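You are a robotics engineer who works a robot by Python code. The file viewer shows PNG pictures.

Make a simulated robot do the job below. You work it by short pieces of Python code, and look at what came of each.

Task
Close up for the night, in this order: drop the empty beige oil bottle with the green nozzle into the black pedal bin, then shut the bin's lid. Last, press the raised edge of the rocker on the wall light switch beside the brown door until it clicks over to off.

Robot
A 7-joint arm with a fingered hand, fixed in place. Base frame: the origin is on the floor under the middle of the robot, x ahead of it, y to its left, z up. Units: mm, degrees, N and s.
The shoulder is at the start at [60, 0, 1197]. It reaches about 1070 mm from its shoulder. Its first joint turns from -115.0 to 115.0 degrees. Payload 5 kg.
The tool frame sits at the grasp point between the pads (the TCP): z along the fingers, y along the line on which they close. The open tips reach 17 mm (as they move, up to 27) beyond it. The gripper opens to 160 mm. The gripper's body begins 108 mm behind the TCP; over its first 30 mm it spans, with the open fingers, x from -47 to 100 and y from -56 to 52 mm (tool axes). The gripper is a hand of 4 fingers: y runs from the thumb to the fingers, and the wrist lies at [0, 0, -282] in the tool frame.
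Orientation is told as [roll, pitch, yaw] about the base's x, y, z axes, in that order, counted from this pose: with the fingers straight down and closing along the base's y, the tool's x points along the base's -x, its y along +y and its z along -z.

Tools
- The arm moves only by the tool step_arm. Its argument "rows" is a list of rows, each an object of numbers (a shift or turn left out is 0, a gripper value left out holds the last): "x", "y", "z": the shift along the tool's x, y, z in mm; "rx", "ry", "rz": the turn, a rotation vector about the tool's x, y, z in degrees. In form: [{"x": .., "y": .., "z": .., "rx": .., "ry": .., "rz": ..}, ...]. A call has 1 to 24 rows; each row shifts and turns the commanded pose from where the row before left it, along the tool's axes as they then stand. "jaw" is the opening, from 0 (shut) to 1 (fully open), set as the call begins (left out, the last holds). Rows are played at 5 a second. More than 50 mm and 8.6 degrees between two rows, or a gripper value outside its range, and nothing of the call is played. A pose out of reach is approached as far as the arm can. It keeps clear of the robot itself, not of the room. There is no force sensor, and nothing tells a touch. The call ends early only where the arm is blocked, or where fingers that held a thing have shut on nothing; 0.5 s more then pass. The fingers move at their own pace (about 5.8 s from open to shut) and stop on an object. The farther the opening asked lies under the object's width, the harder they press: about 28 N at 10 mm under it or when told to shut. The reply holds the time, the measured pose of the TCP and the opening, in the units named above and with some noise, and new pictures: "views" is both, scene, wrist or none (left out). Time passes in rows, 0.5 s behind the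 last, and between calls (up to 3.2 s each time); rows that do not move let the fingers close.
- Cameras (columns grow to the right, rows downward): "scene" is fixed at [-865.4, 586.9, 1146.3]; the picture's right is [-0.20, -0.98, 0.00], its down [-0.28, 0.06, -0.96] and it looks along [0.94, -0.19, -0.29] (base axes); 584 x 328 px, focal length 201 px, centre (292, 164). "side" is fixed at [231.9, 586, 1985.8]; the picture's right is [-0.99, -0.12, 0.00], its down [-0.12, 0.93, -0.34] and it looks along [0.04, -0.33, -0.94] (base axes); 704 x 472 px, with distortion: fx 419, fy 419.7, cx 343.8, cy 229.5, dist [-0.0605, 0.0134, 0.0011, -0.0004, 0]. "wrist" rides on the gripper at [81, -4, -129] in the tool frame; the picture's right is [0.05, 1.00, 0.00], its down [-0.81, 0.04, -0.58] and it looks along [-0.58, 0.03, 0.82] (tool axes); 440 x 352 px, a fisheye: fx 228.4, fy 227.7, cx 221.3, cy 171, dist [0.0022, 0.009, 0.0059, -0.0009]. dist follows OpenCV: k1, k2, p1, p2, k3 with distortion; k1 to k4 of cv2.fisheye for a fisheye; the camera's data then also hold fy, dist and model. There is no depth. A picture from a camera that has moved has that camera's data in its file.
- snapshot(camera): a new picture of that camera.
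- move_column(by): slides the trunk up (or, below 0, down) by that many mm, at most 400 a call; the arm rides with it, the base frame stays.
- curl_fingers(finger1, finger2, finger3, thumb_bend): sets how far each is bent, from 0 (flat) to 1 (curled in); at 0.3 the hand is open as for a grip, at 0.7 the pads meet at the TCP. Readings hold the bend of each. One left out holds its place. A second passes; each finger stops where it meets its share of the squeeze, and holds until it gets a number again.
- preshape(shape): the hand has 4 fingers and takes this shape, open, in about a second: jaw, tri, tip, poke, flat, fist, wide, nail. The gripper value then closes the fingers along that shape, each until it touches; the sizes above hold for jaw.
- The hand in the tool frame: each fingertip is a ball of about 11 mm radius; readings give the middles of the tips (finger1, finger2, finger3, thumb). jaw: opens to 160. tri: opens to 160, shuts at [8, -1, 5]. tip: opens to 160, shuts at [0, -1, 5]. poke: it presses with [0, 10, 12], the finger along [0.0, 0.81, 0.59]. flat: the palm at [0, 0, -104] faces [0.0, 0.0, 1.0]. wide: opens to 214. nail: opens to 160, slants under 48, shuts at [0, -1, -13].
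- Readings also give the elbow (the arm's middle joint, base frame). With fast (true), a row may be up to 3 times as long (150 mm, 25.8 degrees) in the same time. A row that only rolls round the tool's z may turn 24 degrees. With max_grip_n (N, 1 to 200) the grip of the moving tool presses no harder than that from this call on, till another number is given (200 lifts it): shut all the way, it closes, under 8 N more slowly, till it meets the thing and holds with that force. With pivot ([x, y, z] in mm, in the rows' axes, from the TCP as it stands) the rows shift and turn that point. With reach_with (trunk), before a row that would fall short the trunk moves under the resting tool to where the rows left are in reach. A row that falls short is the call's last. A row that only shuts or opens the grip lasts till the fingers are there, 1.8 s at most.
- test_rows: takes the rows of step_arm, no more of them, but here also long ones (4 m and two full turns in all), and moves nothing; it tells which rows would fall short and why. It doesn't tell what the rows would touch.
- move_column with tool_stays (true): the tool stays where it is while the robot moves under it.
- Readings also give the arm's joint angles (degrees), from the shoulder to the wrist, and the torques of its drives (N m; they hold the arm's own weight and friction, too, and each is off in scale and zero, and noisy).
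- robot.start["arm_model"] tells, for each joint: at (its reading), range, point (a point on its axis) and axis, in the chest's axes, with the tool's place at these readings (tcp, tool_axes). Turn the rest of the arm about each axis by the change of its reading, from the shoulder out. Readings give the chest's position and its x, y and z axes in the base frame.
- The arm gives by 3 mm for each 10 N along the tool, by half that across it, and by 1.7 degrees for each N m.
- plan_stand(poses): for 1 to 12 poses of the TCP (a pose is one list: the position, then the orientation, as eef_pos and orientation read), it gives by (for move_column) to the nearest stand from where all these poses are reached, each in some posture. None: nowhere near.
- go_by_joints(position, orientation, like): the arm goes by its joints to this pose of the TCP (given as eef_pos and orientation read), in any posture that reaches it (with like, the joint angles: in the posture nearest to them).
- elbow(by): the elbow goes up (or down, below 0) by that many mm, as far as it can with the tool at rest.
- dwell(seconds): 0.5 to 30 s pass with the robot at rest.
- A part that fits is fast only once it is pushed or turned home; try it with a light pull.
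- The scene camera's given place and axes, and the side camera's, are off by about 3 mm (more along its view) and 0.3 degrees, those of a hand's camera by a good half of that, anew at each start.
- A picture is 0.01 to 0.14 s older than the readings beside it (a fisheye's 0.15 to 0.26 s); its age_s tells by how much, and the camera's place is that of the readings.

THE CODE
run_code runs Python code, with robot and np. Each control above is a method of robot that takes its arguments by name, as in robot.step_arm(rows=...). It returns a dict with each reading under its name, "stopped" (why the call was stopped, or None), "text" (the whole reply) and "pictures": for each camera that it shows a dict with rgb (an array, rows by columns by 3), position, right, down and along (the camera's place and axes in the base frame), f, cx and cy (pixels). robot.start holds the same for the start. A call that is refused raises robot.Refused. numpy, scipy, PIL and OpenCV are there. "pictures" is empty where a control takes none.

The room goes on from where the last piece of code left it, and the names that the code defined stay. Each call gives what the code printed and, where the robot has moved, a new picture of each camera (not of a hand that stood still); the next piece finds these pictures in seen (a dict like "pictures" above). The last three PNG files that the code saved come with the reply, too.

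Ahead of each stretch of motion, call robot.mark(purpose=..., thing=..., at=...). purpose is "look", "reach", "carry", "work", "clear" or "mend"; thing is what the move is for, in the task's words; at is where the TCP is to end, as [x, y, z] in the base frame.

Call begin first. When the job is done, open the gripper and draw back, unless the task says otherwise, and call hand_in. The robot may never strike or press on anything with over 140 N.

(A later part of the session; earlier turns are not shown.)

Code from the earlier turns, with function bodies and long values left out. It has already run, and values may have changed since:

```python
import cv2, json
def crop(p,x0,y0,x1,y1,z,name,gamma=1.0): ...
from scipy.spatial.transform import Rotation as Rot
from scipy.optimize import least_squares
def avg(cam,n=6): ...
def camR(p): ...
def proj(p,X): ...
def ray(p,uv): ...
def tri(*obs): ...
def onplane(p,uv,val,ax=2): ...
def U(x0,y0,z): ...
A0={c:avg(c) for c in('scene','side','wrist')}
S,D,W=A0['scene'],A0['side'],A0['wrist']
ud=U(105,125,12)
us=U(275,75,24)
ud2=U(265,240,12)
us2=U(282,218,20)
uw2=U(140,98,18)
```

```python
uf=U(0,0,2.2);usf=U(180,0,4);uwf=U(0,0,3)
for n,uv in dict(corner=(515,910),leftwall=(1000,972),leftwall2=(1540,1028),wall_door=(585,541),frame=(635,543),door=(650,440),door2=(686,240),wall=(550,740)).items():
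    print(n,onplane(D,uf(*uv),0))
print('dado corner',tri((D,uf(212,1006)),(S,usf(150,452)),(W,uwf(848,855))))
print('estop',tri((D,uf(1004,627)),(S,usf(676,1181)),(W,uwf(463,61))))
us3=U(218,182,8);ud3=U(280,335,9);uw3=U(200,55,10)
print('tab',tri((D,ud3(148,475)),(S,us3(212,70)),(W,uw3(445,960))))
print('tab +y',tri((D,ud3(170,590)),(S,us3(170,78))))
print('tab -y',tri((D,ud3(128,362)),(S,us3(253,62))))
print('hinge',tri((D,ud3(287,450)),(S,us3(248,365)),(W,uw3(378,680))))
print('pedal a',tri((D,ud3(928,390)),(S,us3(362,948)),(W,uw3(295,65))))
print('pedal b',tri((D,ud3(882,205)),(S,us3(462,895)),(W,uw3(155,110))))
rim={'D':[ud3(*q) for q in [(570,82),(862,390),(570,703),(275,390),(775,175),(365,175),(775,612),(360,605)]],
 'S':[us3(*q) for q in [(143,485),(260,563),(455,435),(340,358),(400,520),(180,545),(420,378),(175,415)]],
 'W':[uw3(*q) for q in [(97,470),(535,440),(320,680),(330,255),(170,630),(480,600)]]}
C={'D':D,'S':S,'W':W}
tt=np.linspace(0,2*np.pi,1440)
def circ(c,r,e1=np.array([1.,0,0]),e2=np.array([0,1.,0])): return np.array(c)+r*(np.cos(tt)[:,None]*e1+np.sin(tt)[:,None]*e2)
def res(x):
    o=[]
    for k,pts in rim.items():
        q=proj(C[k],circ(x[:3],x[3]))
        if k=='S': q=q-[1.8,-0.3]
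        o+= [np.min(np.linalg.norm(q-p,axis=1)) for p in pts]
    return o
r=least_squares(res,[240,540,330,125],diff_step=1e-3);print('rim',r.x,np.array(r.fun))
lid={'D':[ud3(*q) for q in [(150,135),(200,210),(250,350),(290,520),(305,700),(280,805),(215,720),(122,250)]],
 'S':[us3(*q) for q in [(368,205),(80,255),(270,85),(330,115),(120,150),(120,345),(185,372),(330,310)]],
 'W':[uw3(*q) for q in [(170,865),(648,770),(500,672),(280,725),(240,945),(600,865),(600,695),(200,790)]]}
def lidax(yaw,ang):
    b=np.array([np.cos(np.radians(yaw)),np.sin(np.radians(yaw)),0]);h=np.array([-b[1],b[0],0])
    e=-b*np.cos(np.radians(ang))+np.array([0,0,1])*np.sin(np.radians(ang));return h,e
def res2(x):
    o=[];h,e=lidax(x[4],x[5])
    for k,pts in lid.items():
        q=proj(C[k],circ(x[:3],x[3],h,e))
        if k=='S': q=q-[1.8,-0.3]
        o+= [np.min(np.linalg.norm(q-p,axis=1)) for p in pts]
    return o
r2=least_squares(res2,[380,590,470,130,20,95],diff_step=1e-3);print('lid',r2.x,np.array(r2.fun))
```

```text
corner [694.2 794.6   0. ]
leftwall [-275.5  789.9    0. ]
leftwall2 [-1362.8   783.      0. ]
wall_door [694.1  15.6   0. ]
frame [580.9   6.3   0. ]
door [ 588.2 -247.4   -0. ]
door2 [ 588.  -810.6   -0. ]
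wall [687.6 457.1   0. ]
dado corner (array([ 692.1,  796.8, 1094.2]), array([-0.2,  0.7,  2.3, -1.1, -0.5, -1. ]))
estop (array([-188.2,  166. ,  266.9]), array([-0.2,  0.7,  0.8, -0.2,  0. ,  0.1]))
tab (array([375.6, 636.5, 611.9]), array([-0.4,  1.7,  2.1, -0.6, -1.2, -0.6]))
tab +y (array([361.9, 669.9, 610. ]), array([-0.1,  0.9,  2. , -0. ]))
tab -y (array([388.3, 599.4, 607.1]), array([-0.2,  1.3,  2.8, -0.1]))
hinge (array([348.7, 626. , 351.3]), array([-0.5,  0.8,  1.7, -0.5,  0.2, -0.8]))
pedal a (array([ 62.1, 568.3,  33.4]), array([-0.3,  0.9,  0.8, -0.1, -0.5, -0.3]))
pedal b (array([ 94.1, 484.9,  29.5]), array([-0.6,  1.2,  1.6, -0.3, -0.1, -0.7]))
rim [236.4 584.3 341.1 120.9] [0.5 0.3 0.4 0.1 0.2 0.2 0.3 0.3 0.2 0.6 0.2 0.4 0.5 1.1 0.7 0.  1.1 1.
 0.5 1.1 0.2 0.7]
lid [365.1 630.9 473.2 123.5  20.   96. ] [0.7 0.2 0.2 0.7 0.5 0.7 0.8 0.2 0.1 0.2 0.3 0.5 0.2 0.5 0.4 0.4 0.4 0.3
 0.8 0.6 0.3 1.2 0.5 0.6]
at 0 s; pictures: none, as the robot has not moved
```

```python
print('carriage',[onplane(D,uf(*q),1085) for q in [(872,430),(900,465),(1120,480),(885,250)]])
print('mast',tri((D,uf(1085,438)),(S,usf(692,458)),(W,uwf(150,238))))
print('stub',[onplane(D,uf(1190,742),z) for z in(1460,1480,1500,1520)], tri((D,uf(1195,742)),(S,usf(324,24))))
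R0=np.diag([-1.,1,-1])
def o2R(o): return Rot.from_euler('xyz',o,degrees=True).as_matrix()@R0
def R2o(R): return Rot.from_matrix(R@R0.T).as_euler('xyz',degrees=True)
AM=robot.start['arm_model']
def fk(q,chest=np.array([0,0,1195.5])):
    R=np.eye(3);t=np.zeros(3);pts=[]
    for i in range(7):
        p=np.array(AM['point'][i]);a=np.array(AM['axis'][i]);a=a/np.linalg.norm(a)
        pts.append(R@p+t+chest)
        Ri=Rot.from_rotvec(a*np.radians(q[i]-AM['at'][i])).as_matrix()
        t=R@(p-Ri@p)+t;R=R@Ri
    return R@np.array(AM['tcp'])+t+chest,R@np.array(AM['tool_axes']).T,np.array(pts)
def rows_from(p0,Ra,poses):
    rows=[];p=np.array(p0,float);R=Ra
    for pn,Rn in poses:
        d=R.T@(np.array(pn)-p);w=Rot.from_matrix(R.T@Rn).as_rotvec(degrees=True)
        rows.append(dict(zip(('x','y','z','rx','ry','rz'),[round(float(v),3) for v in(*d,*w)])));p=np.array(pn,float);R=Rn
    return rows
def bez(ctrl,n=400):
    from math import comb
    c=np.array(ctrl,float);k=len(c)-1;t=np.linspace(0,1,n)[:,None]
    return sum(comb(k,i)*t**i*(1-t)**(k-i)*c[i] for i in range(k+1))
def prof(n,a=2,b=3):
    v=np.ones(n)
    for i in range(a): v[i]=min(v[i],(i+1)/(a+1))
    for i in range(b): v[n-1-i]=min(v[n-1-i],(i+1)/(b+1))
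    return np.cumsum(v)/v.sum()
def path(ctrl,Ra,Rb,n,a=2,b=3,r0=0,r1=1):
    B=bez(ctrl);L=np.r_[0,np.cumsum(np.linalg.norm(np.diff(B,axis=0),axis=1))];L/=L[-1]
    w=Rot.from_matrix(Ra.T@Rb).as_rotvec();out=[]
    for s in prof(n,a,b):
        out.append((np.array([np.interp(s,L,B[:,j]) for j in range(3)]),Ra@Rot.from_rotvec(w*np.clip((s-r0)/(r1-r0),0,1)).as_matrix()))
    return out
def mx(rows): return max(np.linalg.norm([r['x'],r['y'],r['z']]) for r in rows),max(np.linalg.norm([r['rx'],r['ry'],r['rz']]) for r in rows)
print(robot.plan_stand(poses=[[430,178,160,0,0,0],[245,560,280,0,0,-70],[376,636,600,0,0,-70]])['text'])
print(robot.plan_stand(poses=[[430,178,160,0,0,0],[245,560,280,0,0,-70],[376,636,600,0,0,-70],[670,250,1255,0,-90,0]])['text'])
p0=np.array(robot.start['eef_pos']);Ra=o2R(robot.start['orientation'])
pp=path([p0,[330,520,1250],[430,200,1000],[430,178,690]],Ra,o2R([0,0,0]),24)
rows=rows_from(p0,Ra,pp);print(mx(rows));print(np.array([p for p,_ in pp]));print(robot.test_rows(rows=rows))
```

```text
carriage [array([ 159.6,  167.2, 1085. ]), array([ 127. ,  203.8, 1085. ]), array([-106.5,  191.7, 1085. ]), array([ 162.5,  -62.5, 1085. ])]
mast (array([ -62.1,  160.6, 1101.8]), array([-0.6,  1.8,  0.1,  0.8, -2. ,  0.1]))
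stub [array([  -4.6,  510.1, 1460. ]), array([   4.4,  512.9, 1480. ]), array([  13.4,  515.8, 1500. ]), array([  22.3,  518.7, 1520. ])] (array([   7.4,  515.3, 1492.1]), array([-0.2,  0.8,  2.6, -0.6]))
by: -400.0
by: -400.0
(np.float64(45.51748553028825), np.float64(0.007071067811865475))
[[ -35.6  517.1 1362.6]
 [  -6.9  516.  1352.9]
 [  35.4  512.  1336.7]
 [  76.6  504.9 1318.6]
 [ 116.2  494.9 1298.6]
 [ 153.9  482.  1276.5]
 [ 189.3  466.5 1252.6]
 [ 222.4  448.6 1226.9]
 [ 252.8  428.8 1199.4]
 [ 280.6  407.5 1170.4]
 [ 305.7  385.  1139.8]
 [ 328.1  361.8 1107.7]
 [ 348.1  338.2 1074.3]
 [ 365.6  314.8 1039.4]
 [ 380.8  291.8 1003.2]
 [ 393.8  269.6  965.6]
 [ 404.6  248.8  926.6]
 [ 413.4  229.7  886.2]
 [ 420.2  212.7  844.5]
 [ 425.1  198.5  801.6]
 [ 428.3  187.5  757.5]
 [ 429.6  181.6  723.9]
 [ 430.   178.9  701.3]
 [ 430.   178.   690. ]]
{'stopped': None, 'text': 'every row is in reach\nfingertips at the last pose, as now bent (base frame): [[402.0, 270.0, 684.0], [432.0, 269.0, 684.0], [462.0, 269.0, 684.0], [432.0, 87.0, 686.0]]', 'every row is in reach': '', 'fingertips at the last pose, as now bent (base frame)': [[402.0, 270.0, 684.0], [432.0, 269.0, 684.0], [462.0, 269.0, 684.0], [432.0, 87.0, 686.0]], 'pictures': {}}
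at 0 s; pictures: scene, wrist, side
```

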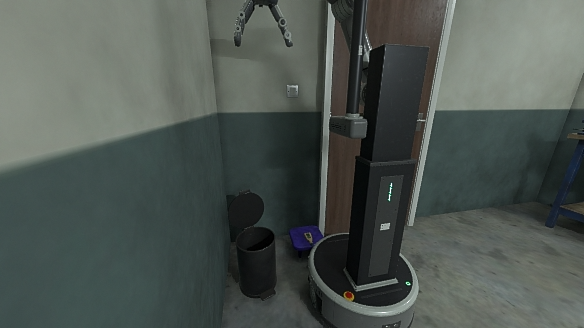

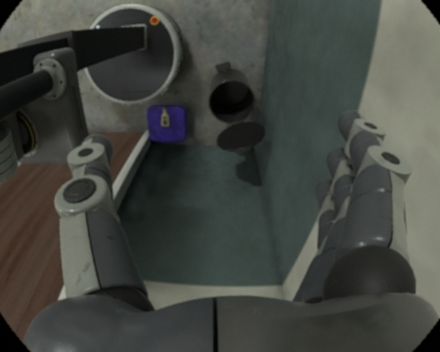

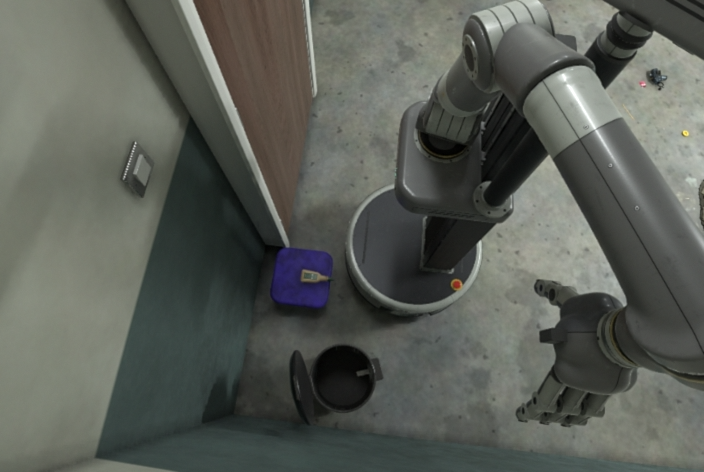

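```python
robot.mark(purpose='reach',thing='empty beige oil bottle',at=[432,178,160])
r=robot.move_column(by=-400);print(r['text'])
p0=np.array(r['eef_pos']);Ra=o2R([0,0,0])
if r['stopped'] is None and abs(p0[2]-967)<15:
    pp=path([p0,[330,520,880],[432,190,620],[432,178,260]],Ra,Ra,24)
    rows=rows_from(p0,Ra,pp);print(mx(rows));t=robot.test_rows(rows=rows);print(t['text'])
    if 'every row is in reach' in t:
        r=robot.step_arm(rows=rows,jaw=0.55);print(r['text'])
```

```text
clock: 5.2
eef_pos: [-49.5, 516.7, 969.1]
orientation: [-0.1, 0.0, 0.0]
width: 160.0
shape: jaw
bend: [0.3, 0.3, 0.3, 0.3]
fingertips: [[30.1, 90.7, 7.0], [-0.1, 90.7, 6.2], [-30.4, 90.0, 5.8], [-1.1, -92.3, 3.7]]
joint angles: [-77.6, 18.2, 34.6, 66.2, -52.3, 121.9, -22.7]
joint torques: [0.16, -20.52, 2.65, -11.68, -0.01, 0.05, 0.13]
elbow: [68.7, 151.3, 1155.1]
trunk travel left (down, up): [-406.0, 584.0]
chest position: [0.5, 0.1, 796.7]
chest axes: [[1.0, 0.0, 0.0001], [0.0, 1.0, -0.0003], [-0.0001, 0.0003, 1.0]]
(np.float64(47.28579124853469), np.float64(0.0))
every row is in reach
fingertips at the last pose, as now bent (base frame): [[401.0, 268.0, 251.0], [431.0, 268.0, 251.0], [461.0, 268.0, 252.0], [431.0, 86.0, 254.0]]
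clock: 10.4
eef_pos: [430.6, 177.9, 258.5]
orientation: [-0.1, 0.1, -0.1]
width: 87.8
shape: jaw
bend: [0.48, 0.48, 0.48, 0.48]
fingertips: [[29.9, 55.0, 6.2], [0.1, 54.4, 6.0], [-29.8, 54.3, 6.2], [-0.3, -57.2, 3.9]]
joint angles: [-25.2, 63.7, 0.4, 115.2, -15.6, 1.4, -49.8]
joint torques: [-1.33, -26.97, -0.07, -2.28, 0.14, -0.01, 0.07]
elbow: [389.7, 157.3, 933.9]
joints allow a turn about the tool's z of: [320.0, -180.0]
trunk travel left (down, up): [-406.0, 584.0]
chest position: [0.7, -0.0, 796.4]
chest axes: [[1.0, 0.0, -0.0001], [0.0, 1.0, -0.0002], [0.0001, 0.0002, 1.0]]
at 10 s; pictures: scene, wrist, side
```

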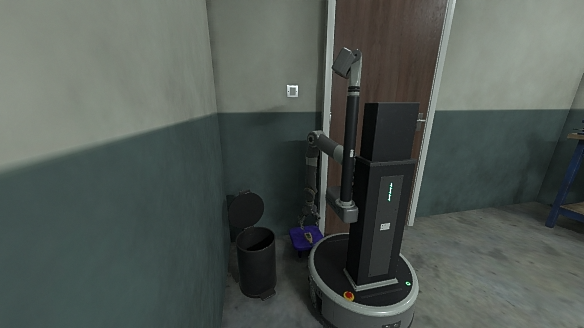

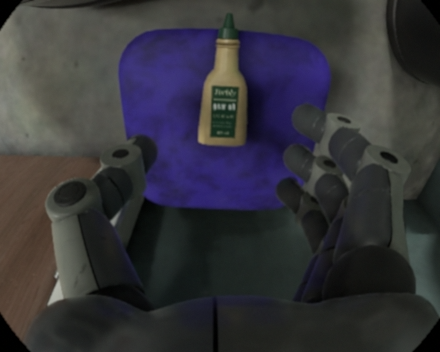

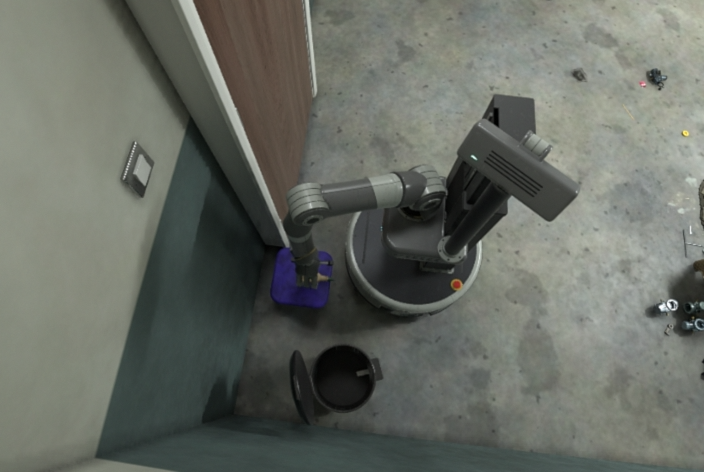

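```python
W1=avg('wrist',4);print(W1['position'],W1['along']*100)
crop(W1,110,0,340,220,5,'a.png',0.8)
crop(W1,185,5,265,155,8,'b.png',0.8)
```

```text
[350.7 173.5 387. ] [ 57.6   3.  -81.7]
at 10 s; pictures: a.png, b.png
```

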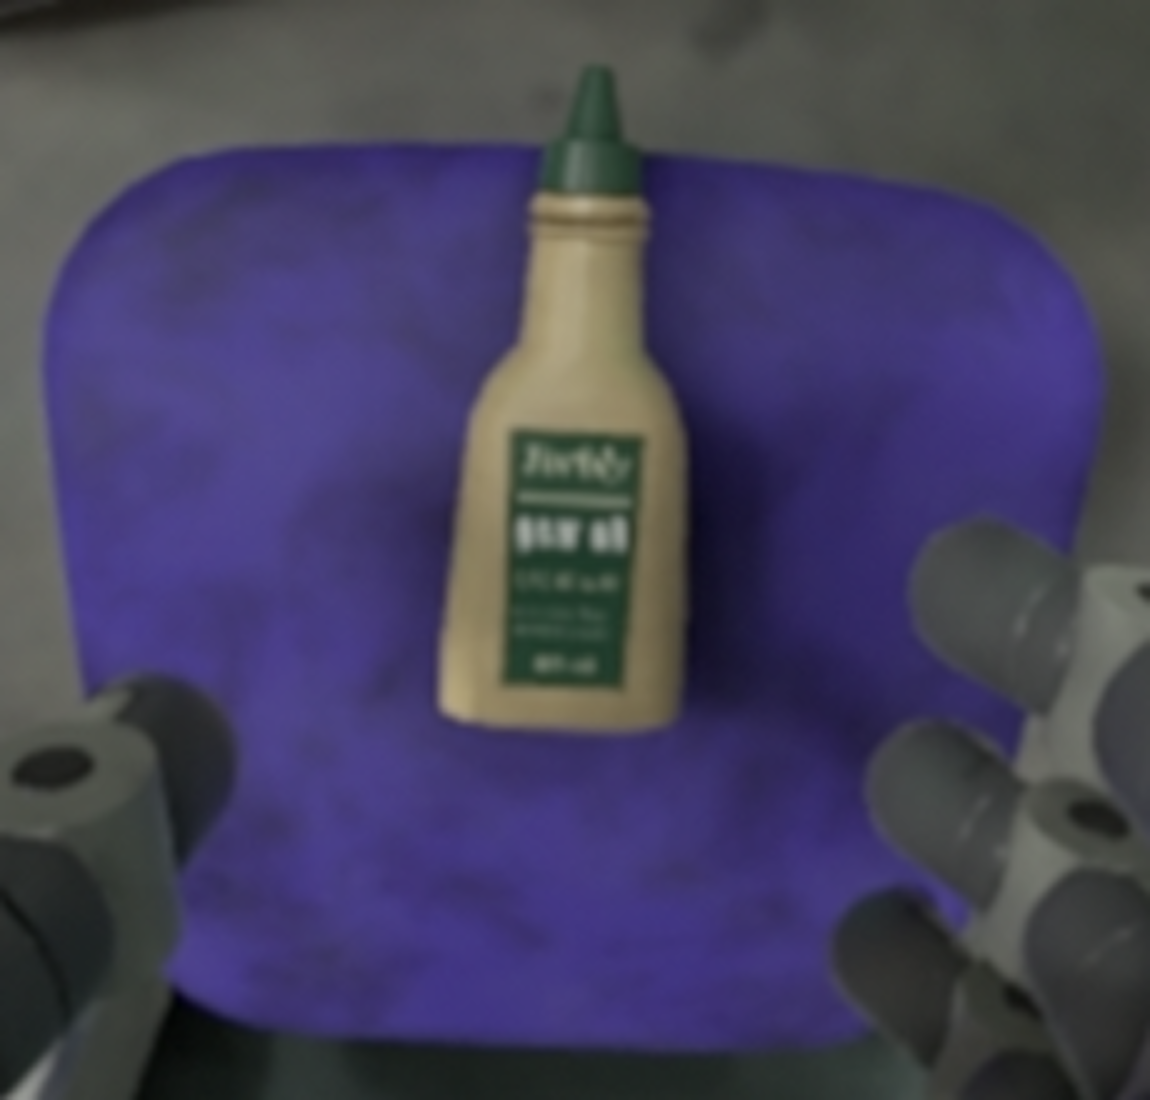

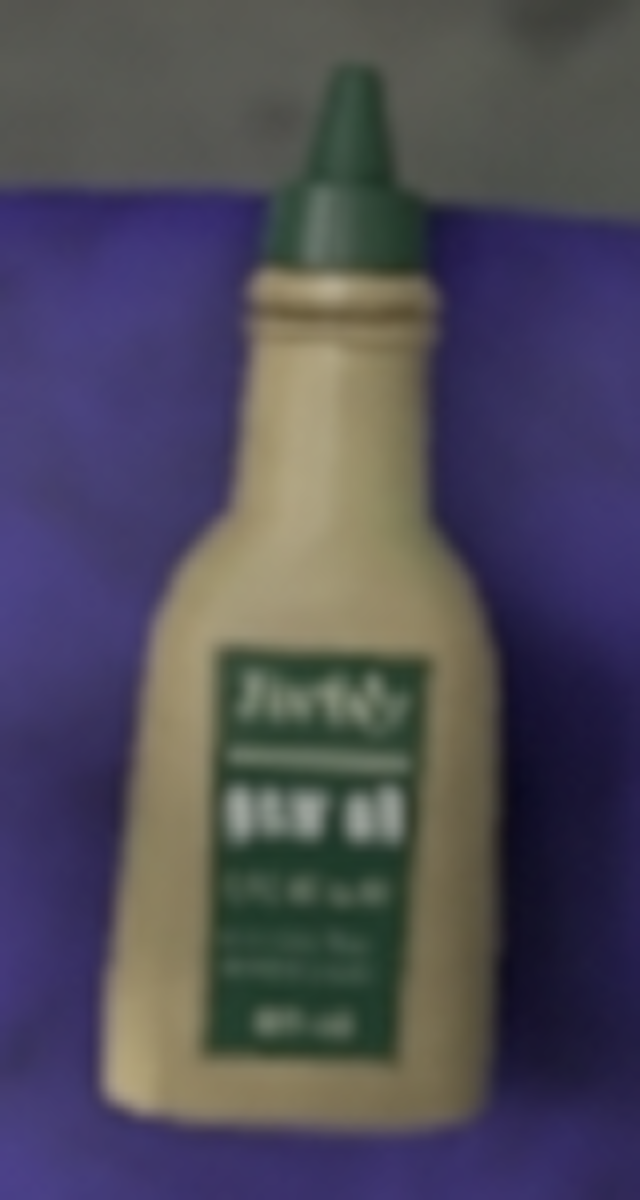

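```python
u1=U(185,5,8);u1a=U(110,0,5)
for a,b in [((217,648),(628,410)),((432,660),(620,478)),((397,1062),(465,462)),((202,1057),(473,390))]:
    print(tri((W1,u1(*a)),(D,ud2(*b))), onplane(W1,u1(*a),160))
lc=np.mean([onplane(W1,u1(*a),160) for a in [(217,648),(432,660),(397,1062),(202,1057)]],0);lcuv=proj(W1,lc)[0]
so=np.array([2.0,0])
print('label',tri((W1,lcuv),(D,ud2(545,435)),(S,us2(530,357)+so),(W,uw2(452,405))))
print('neck',tri((W1,u1(345,270)),(D,ud2(755,467)),(S,us2(588,503)+so),(W,uw2(440,180))))
print('tip',tri((W1,u1(355,62)),(D,ud2(826,478)),(S,us2(612,555)+so)))
for a in [(150,630),(500,650),(105,1020),(495,1030),(102,1095),(490,1110),(355,62),(245,400),(430,400)]: print(a,onplane(W1,u1(*a),148))
C['W1']=W1
st={'W1':[u1a(*q) for q in [(400,142),(800,165),(43,350),(60,540),(1103,380),(1082,520),(450,1042),(750,1050),(105,205),(1040,245),(215,1010),(250,148),(930,188)]],
'D':[ud2(*q) for q in [(400,100),(620,127),(808,300),(765,650),(550,812),(300,780),(85,480),(120,250),(165,125),(785,178),(715,790),(95,720)]],
'W':[uw2(*q) for q in [(300,125),(620,125),(830,400),(830,600),(500,795),(135,350),(150,520)]],
'S':[us2(*q)+so for q in [(300,180),(500,155),(780,290)]]}
def rsq(x):
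    cx,cy,z,a,b,rr,yaw=x;P=[]
    for k,(sx,sy) in enumerate([(1,1),(-1,1),(-1,-1),(1,-1)]):
        t=np.linspace(k*np.pi/2,(k+1)*np.pi/2,40);P.append(np.c_[sx*(a-rr)+rr*np.cos(t),sy*(b-rr)+rr*np.sin(t)])
    P=np.vstack(P+[P[0][:1]]);L=np.r_[0,np.cumsum(np.linalg.norm(np.diff(P,axis=0),axis=1))];s=np.linspace(0,L[-1],4000)
    P=np.c_[np.interp(s,L,P[:,0]),np.interp(s,L,P[:,1])];c,s_=np.cos(np.radians(yaw)),np.sin(np.radians(yaw))
    P=P@np.array([[c,s_],[-s_,c]]);return np.c_[P+[cx,cy],np.full(len(P),z)]
def res3(x):
    o=[];P=rsq(x)
    for k,pts in st.items():
        q=proj(C[k],P).astype(np.float32);o+=[cv2.pointPolygonTest(q,(float(p[0]),float(p[1])),True) for p in pts]
    return o
r3=least_squares(res3,[470,180,135,125,125,40,1.0],diff_step=1e-2);print(r3.x,np.array(r3.fun))
```

```text
(array([402.4, 167.3, 176.8]), array([-0. ,  0.1,  0.3,  0.3])) [406.4 166.9 160. ]
(array([402.3, 192.3, 177.3]), array([-0. ,  0. ,  0.1,  0.1])) [406.5 193.8 160. ]
(array([460. , 192.9, 168.3]), array([-0.1,  0.1,  0.3,  0.4])) [464.1 193.7 160. ]
(array([461.1, 166.8, 167.3]), array([-0.2,  0.1,  0.3,  0.7])) [464.6 166.7 160. ]
label (array([434.2, 180. , 162.9]), array([-0.2, -0.1, -0.1,  0.8, -0.5, -0.7, -0. ,  0.2]))
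neck (array([357.8, 180. , 149.7]), array([-0.3, -0.3, -0.5,  0.9, -0.6, -0.3,  0.5,  0.8]))
tip (array([331. , 179.8, 147.7]), array([-0.2, -0.1, -0.4,  0.8, -0.7, -0.3]))
(150, 630) [407.2 157.7 148. ]
(500, 650) [407.4 203.8 148. ]
(105, 1020) [465.2 152.2 148. ]
(495, 1030) [464.  208.6 148. ]
(102, 1095) [477.6 151.7 148. ]
(490, 1110) [477.2 209.3 148. ]
(355, 62) [331.1 180.1 148. ]
(245, 400) [375.8 168.8 148. ]
(430, 400) [374.4 192.  148. ]
[480.1 180.  122.6 131.8 130.2  53.2  -0.2] [ 0.2 -0.4  0.9  0.5 -0.1 -0.6 -0.2  0.2  0.2  0.4 -0.1  0.6  0.2 -1.4
 -1.4 -0.3 -0.8  0.6  0.6  0.7  0.  -1.2 -1.8 -0.9  1.  -1.1 -1.2 -0.1
  0.1 -0.1 -0.1 -0.2 -0.3 -0.4 -0.3]
at 10 s; pictures: none, as the robot has not moved
```

```python
cur=np.array([431.0,177.7,258.3]);Rc=o2R([0,0,0])
def go(pp,test=True,**kw):
    global cur,Rc,r
    rows=rows_from(cur,Rc,pp);print('max',mx(rows))
    if test:
        t=robot.test_rows(rows=rows)
        if 'every row is in reach' not in t: print(t['text']);return False
    r=robot.step_arm(rows=rows,**kw);print(r['text']);print('stopped',r['stopped'])
    if r['stopped'] is None: cur,Rc=np.array(pp[-1][0],float),pp[-1][1];return True
    cur,Rc=np.array(r['eef_pos']),o2R(r['orientation']);return False
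robot.mark(purpose='reach',thing='empty beige oil bottle',at=[439,181,157])
go(path([cur,[439,181,210],[439,181,157]],Rc,Rc,6,a=1,b=3))
W2=avg('wrist',4);crop(W2,0,0,440,352,3,'a.png',0.8)
```

```text
max (np.float64(25.448908129819635), np.float64(0.0))
clock: 11.9
eef_pos: [438.8, 182.3, 156.9]
orientation: [-0.1, 0.1, -0.1]
width: 87.8
shape: jaw
bend: [0.48, 0.48, 0.48, 0.48]
fingertips: [[29.9, 55.0, 6.2], [0.1, 54.4, 6.0], [-29.8, 54.3, 6.2], [-0.3, -57.2, 3.9]]
joint angles: [-25.7, 78.9, -0.2, 102.0, -15.3, -1.0, -48.5]
joint torques: [-1.07, -28.61, -0.26, -1.81, 0.18, -0.05, 0.14]
elbow: [407.2, 168.3, 831.7]
joints allow a turn about the tool's z of: [330.0, -230.0]
trunk travel left (down, up): [-406.0, 584.0]
chest position: [0.6, 0.1, 796.4]
chest axes: [[1.0, 0.0, 0.0], [0.0, 1.0, -0.0002], [0.0, 0.0002, 1.0]]
stopped None
at 12 s; pictures: scene, wrist, side, a.png
```

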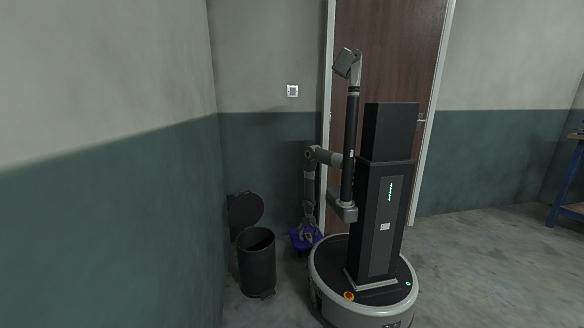

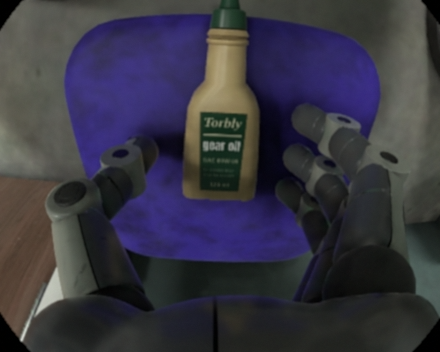

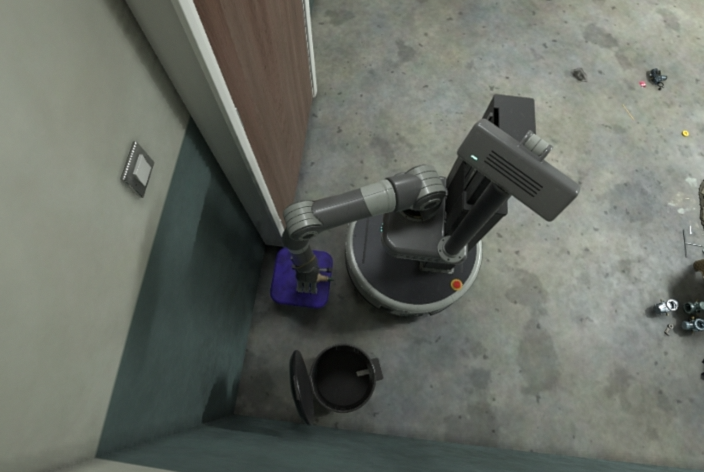

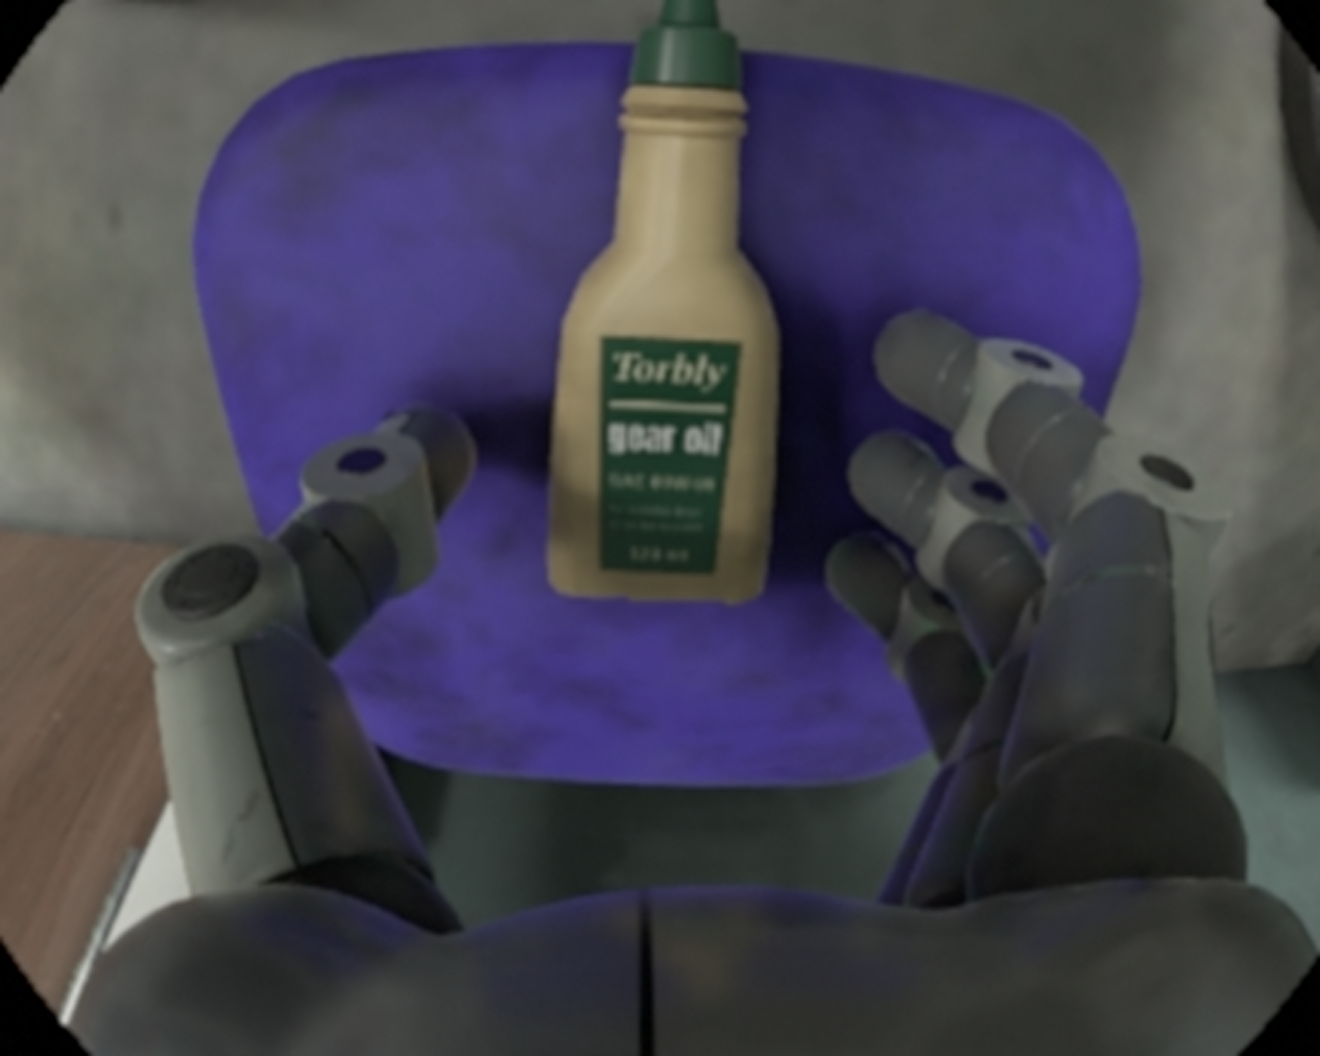

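```python
u2=U(0,0,3)
for a,b in [((217,648),(602,336)),((432,660),(742,343)),((397,1062),(714,574)),((202,1057),(601,569))]:
    print(tri((W1,u1(*a)),(W2,u2(*b))))
print('ring',tri((W1,u1(247,295)),(W2,u2(621,100))),tri((W1,u1(441,300)),(W2,u2(748,104))))
# stool top by photo consistency
def ortho(p,z,xs,ys):
    X,Y=np.meshgrid(xs,ys,indexing='ij');q=proj(p,np.c_[X.ravel(),Y.ravel(),np.full(X.size,z)]).astype(np.float32)
    return cv2.remap(p['rgb'].astype(np.float32),q[:,0].reshape(X.shape),q[:,1].reshape(X.shape),cv2.INTER_LINEAR)
for z in range(140,172,3):
    a=ortho(W1,z,np.arange(400,472,.5),np.arange(164,197,.5)).mean(2);b=ortho(W2,z,np.arange(400,472,.5),np.arange(164,197,.5)).mean(2)
    print(z,round(np.corrcoef(a.ravel(),b.ravel())[0,1],3))
from scipy.ndimage import gaussian_filter as gf
for z in range(110,146,3):
    o=[]
    for xs,ys in [(np.arange(365,425,1.),np.arange(90,145,1.)),(np.arange(500,580,1.),np.arange(130,230,1.))]:
        a=ortho(W1,z,xs,ys)[...,2];b=ortho(W2,z,xs,ys)[...,2];a=gf(a,1.2)-gf(a,6);b=gf(b,1.2)-gf(b,6);o.append(round(np.corrcoef(a.ravel(),b.ravel())[0,1],3))
    print(z,o)
```

```text
(array([410.4, 167.7, 146.2]), array([ 1.1,  0.6, -0.7, -0.3]))
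(array([406.5, 196. , 158. ]), array([ 2. , -0.4, -1.2,  0.2]))
(array([463.4, 195.3, 160.9]), array([ 1.5, -0. , -1. ,  0. ]))
(array([466.7, 168.1, 156.6]), array([ 1.3,  0.3, -0.9, -0.2]))
ring (array([361.3, 168.9, 121.7]), array([ 1. , -1.6, -0.6,  1. ])) (array([359.2, 188.6, 200.3]), array([ 0.4,  0.4, -0.2, -0.2]))
140 0.65
143 0.681
146 0.706
149 0.712
152 0.718
155 0.736
158 0.736
161 0.71
164 0.649
167 0.564
170 0.467
110 [np.float64(0.888), np.float64(0.113)]
113 [np.float64(0.906), np.float64(0.173)]
116 [np.float64(0.92), np.float64(0.237)]
119 [np.float64(0.93), np.float64(0.32)]
122 [np.float64(0.935), np.float64(0.449)]
125 [np.float64(0.933), np.float64(0.529)]
128 [np.float64(0.922), np.float64(0.661)]
131 [np.float64(0.903), np.float64(0.857)]
134 [np.float64(0.873), np.float64(0.911)]
137 [np.float64(0.833), np.float64(0.86)]
140 [np.float64(0.789), np.float64(0.742)]
143 [np.float64(0.747), np.float64(0.568)]
at 12 s; pictures: none, as the robot has not moved
```

```python
e=np.array([439,180.5,154.])
go([(e,Rc)]*7,jaw=0.0,max_grip_n=16)
```

```text
max (np.float64(3.0413812651491097), np.float64(0.0))
clock: 13.8
eef_pos: [439.2, 180.9, 154.1]
orientation: [-0.1, 0.1, 0.0]
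width: 45.0
shape: jaw
bend: [0.6, 0.59, 0.58, 0.58]
fingertips: [[30.5, 31.1, 5.2], [0.2, 31.6, 6.4], [-29.9, 34.3, 7.1], [0.6, -36.3, 5.3]]
joint angles: [-25.7, 79.2, -0.2, 101.7, -15.3, -1.1, -48.4]
joint torques: [-0.33, -28.27, -0.12, -2.09, 0.12, 0.06, 0.08]
elbow: [410.1, 168.9, 833.9]
joints allow a turn about the tool's z of: [330.0, -230.0]
trunk travel left (down, up): [-406.0, 584.0]
chest position: [0.6, -0.0, 796.4]
chest axes: [[1.0, 0.0, -0.0001], [0.0, 1.0, -0.0001], [0.0001, 0.0001, 1.0]]
stopped None
at 14 s; pictures: scene, wrist, side
```

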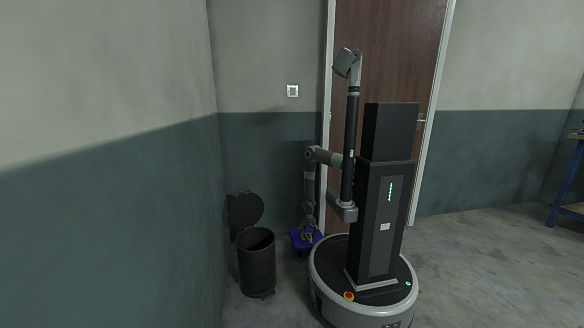

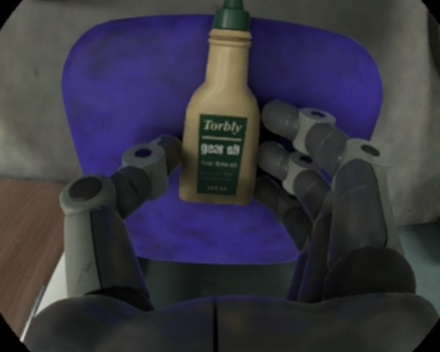

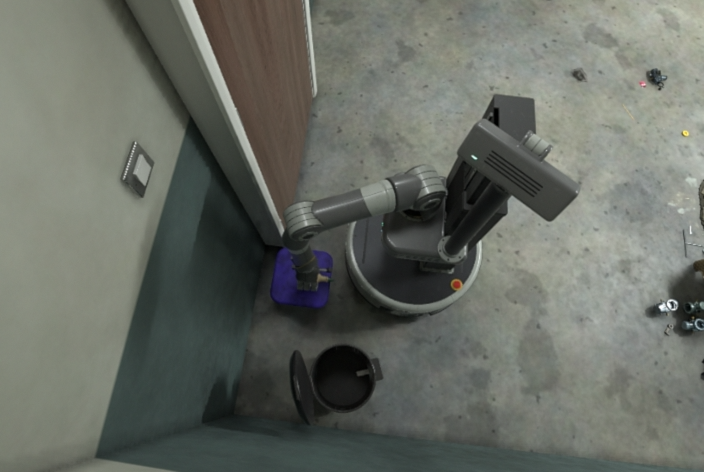

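```python
from scipy.interpolate import BSpline
def bsp(ctrl,n=600):
    c=np.array(ctrl,float);k=min(3,len(c)-1);t=np.r_[[0]*k,np.linspace(0,1,len(c)-k+1),[1]*k]
    return BSpline(t,c,k)(np.linspace(0,1,n))
bez=bsp
bb=np.array([np.cos(np.radians(20)),np.sin(np.radians(20)),0]);hh=np.array([-bb[1],bb[0],0]);Z=np.array([0,0,1.])
BC=np.array([236.4,584.3,0]);Rd=o2R([0,0,110]);drop=BC+22*hh+4*bb+305*Z;print(drop)
pp=path([cur,[439,180.5,260],[400,235,410],[285,390,450],[240,540,450],drop+Z*125,drop+Z*60,drop],Rc,Rd,24,a=3,b=4,r0=0.08,r1=0.82)
h_,e_=lidax(20,96);LID=np.vstack([circ([365,631,473],q,h_,e_)[::12] for q in(124,100,70,40)]);RIM=circ([236.4,584.3,341],117)[::6]
def handpts():
    P=[[x,y,z] for x in(-39,30) for y in(-29,29) for z in(-7,21)]+[[108,0,7],[80,0,20]]
    P+=[[x,y,z] for x in(-45,0,45) for y,z in((45,10),(65,-25),(75,-60),(57,-110),(57,-170))]
    P+=[[x,-y,z] for x in(-15,15) for y,z in((48,10),(68,-25),(78,-60))]+[[x,-57,z] for x in(-50,0,50) for z in(-110,-170)]+[[100,y,-129] for y in(-25,25)]
    P+=[[55*np.cos(a),55*np.sin(a),z] for a in np.linspace(0,6.28,8) for z in(-220,-282)]
    return np.array(P,float)
from scipy.spatial.distance import cdist
for p,R in pp:
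    H=handpts()@R.T+p;print(p,round(R2o(R)[2]),round(cdist(H,LID).min()),round(cdist(H,RIM).min()))
rows=rows_from(cur,Rc,pp);print(mx(rows));print(robot.test_rows(rows=rows)['text'])
```

```text
[232.6 606.3 305. ]
[438.9 180.6 163.4] 0 284 264
[438.5 181.2 182.2] 0 283 263
[437.  183.3 210.3] 0 281 254
[433.2 188.6 247.4] 6 273 242
[427.  197.2 283.5] 13 257 233
[418.2 209.4 317.9] 21 233 226
[406.4 225.6 349.7] 28 207 216
[391.5 245.9 377.7] 35 184 195
[373.9 270.  400.5] 42 166 173
[354.4 297.2 417.7] 50 157 149
[334.3 326.5 429.9] 57 153 124
[314.6 357.5 438.1] 64 143 105
[296.3 389.9 443.4] 71 119 90
[280.1 423.7 446.9] 79 96 85
[266.3 458.7 448.7] 86 82 87
[254.7 494.5 448.6] 93 75 87
[245.1 530.8 446.2] 101 72 87
[237.8 566.9 439.1] 108 66 81
[233.8 595.6 416.5] 110 59 72
[232.8 604.6 380.2] 110 52 44
[232.7 606.1 350.2] 110 48 31
[232.6 606.3 327.6] 110 46 29
[232.6 606.3 312.5] 110 44 27
[232.6 606.3 305. ] 110 44 29
(np.float64(37.630316541320774), np.float64(7.251))
every row is in reach
fingertips at the last pose, as now bent (base frame): [[214.0, 568.0, 299.0], [203.0, 596.0, 298.0], [191.0, 623.0, 298.0], [268.0, 619.0, 300.0]]
at 14 s; pictures: scene, wrist, side
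```

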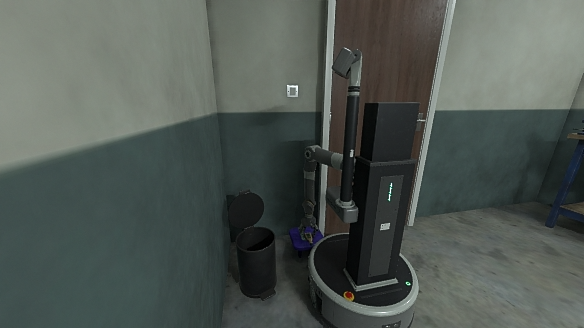

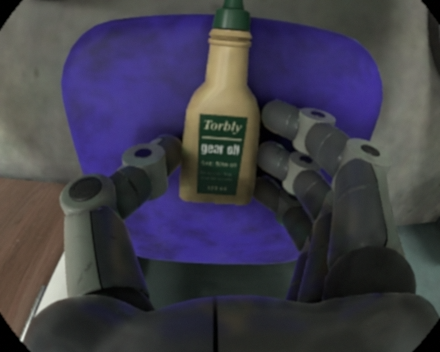

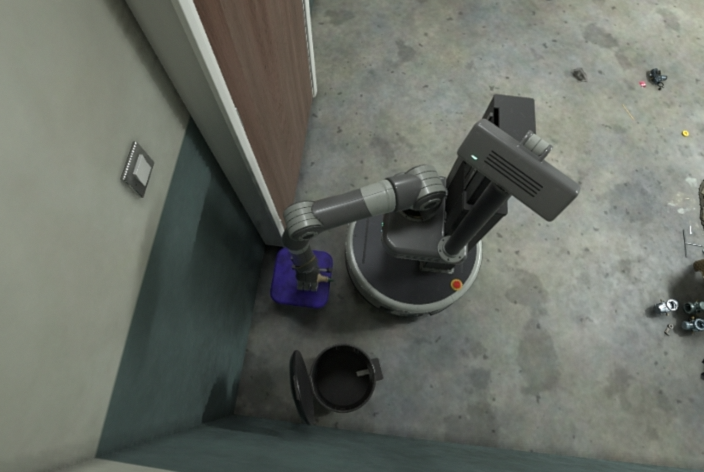

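```python
robot.mark(purpose='carry',thing='empty beige oil bottle',at=[round(float(v)) for v in drop])
go(pp,test=False)
W3=avg('wrist',4);crop(W3,0,0,440,352,3,'a.png',0.7)
S3=avg('scene',3);crop(S3,205,110,345,310,5,'b.png',0.6)
```

```text
max (np.float64(37.630316541320774), np.float64(7.251))
clock: 19.1
eef_pos: [233.5, 607.7, 303.5]
orientation: [0.0, -0.3, 109.9]
width: 44.5
shape: jaw
bend: [0.6, 0.59, 0.59, 0.58]
fingertips: [[29.9, 30.3, 5.4], [0.1, 31.7, 5.5], [-29.6, 33.6, 6.0], [-0.6, -35.1, 3.8]]
joint angles: [-57.7, 73.6, 25.4, 76.0, -52.2, 45.4, -113.0]
joint torques: [-0.86, -33.94, 5.87, -7.29, 0.09, 0.03, 0.1]
elbow: [251.6, 328.0, 868.1]
joints allow a turn about the tool's z of: [350.0, -60.0]
trunk travel left (down, up): [-406.0, 584.0]
chest position: [-1.5, 0.3, 795.8]
chest axes: [[1.0, 0.0, 0.0], [0.0, 1.0, -0.0003], [0.0, 0.0003, 1.0]]
stopped None
at 19 s; pictures: scene, wrist, side, a.png, b.png
```

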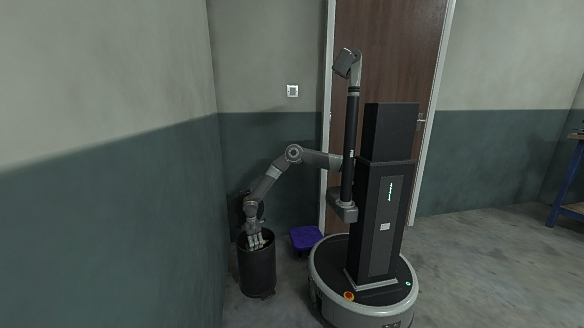

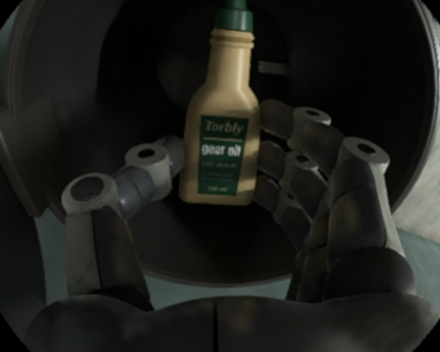

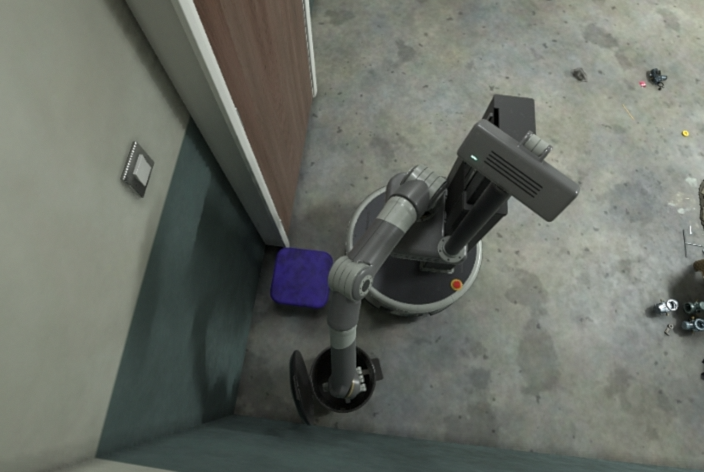

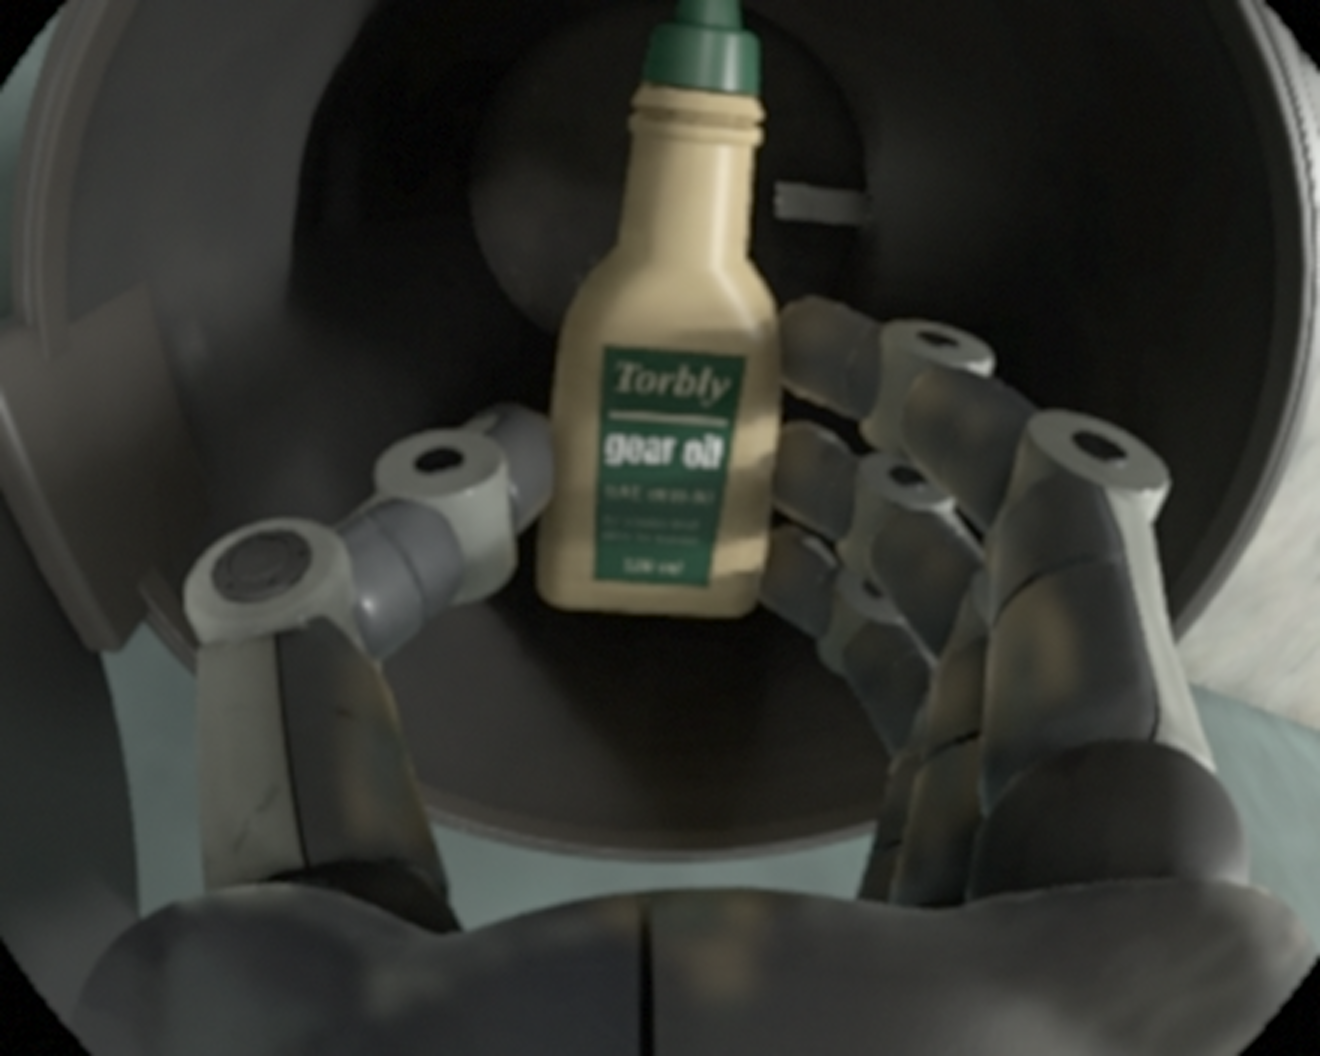

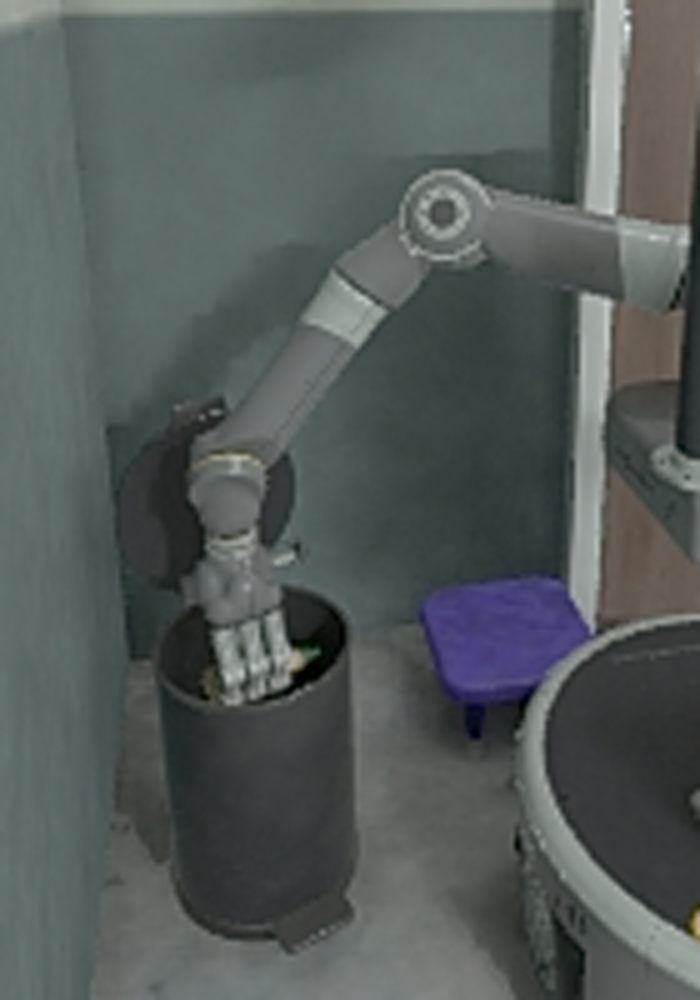

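```python
robot.mark(purpose='clear',thing='empty beige oil bottle',at=[round(float(v)) for v in drop])
r=robot.step_arm(rows=[{}],jaw=70/160);print(r['text'])
C['W3']=W3
rim['W3']=[u2(*q) for q in [(10,260),(35,90),(75,10),(165,645),(450,833),(680,862),(880,833),(1185,640),(1290,440),(1317,260),(1285,70)]]
def res(x):
    o=[]
    for k,pts in rim.items():
        q=proj(C[k],circ(x[:3],x[3]))
        if k=='S': q=q-[1.8,-0.3]
        if k=='D': q=q-[-0.3,0.8]
        o+= [cv2.pointPolygonTest(q.astype(np.float32),(float(p[0]),float(p[1])),True)*(0.5 if k=='W3' else 1) for p in pts]
    return o
rr=least_squares(res,[236,584,341,121],diff_step=1e-3);print('rim',rr.x,np.array(rr.fun))
```

```text
clock: 20.3
eef_pos: [233.5, 608.1, 306.0]
orientation: [0.3, 0.1, 109.8]
width: 68.9
shape: jaw
bend: [0.53, 0.53, 0.53, 0.53]
fingertips: [[29.9, 45.1, 6.5], [0.0, 45.1, 6.5], [-30.2, 45.1, 5.8], [-0.4, -47.5, 4.4]]
joint angles: [-57.8, 73.8, 25.5, 75.4, -52.1, 46.4, -113.8]
joint torques: [-0.31, -33.95, 5.92, -7.39, 0.12, 0.11, 0.09]
elbow: [250.1, 334.5, 870.4]
joints allow a turn about the tool's z of: [350.0, -60.0]
trunk travel left (down, up): [-406.0, 584.0]
chest position: [-1.5, 0.3, 795.8]
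chest axes: [[1.0, 0.0, 0.0], [0.0, 1.0, -0.0003], [0.0, 0.0003, 1.0]]
rim [241.1 588.2 346.9 121.3] [-0.4 -1.1  0.   1.3 -0.8  1.1 -0.7  1.5  0.3 -1.9 -0.4  0.6 -0.9 -1.9
 -0.1  1.4  0.5  1.7  0.8  0.   0.4  2.1 -1.4 -1.4  0.1 -0.1 -0.6  0.4
 -0.1 -0.9  0.4  0.9  1. ]
at 20 s; pictures: scene, wrist, side
```

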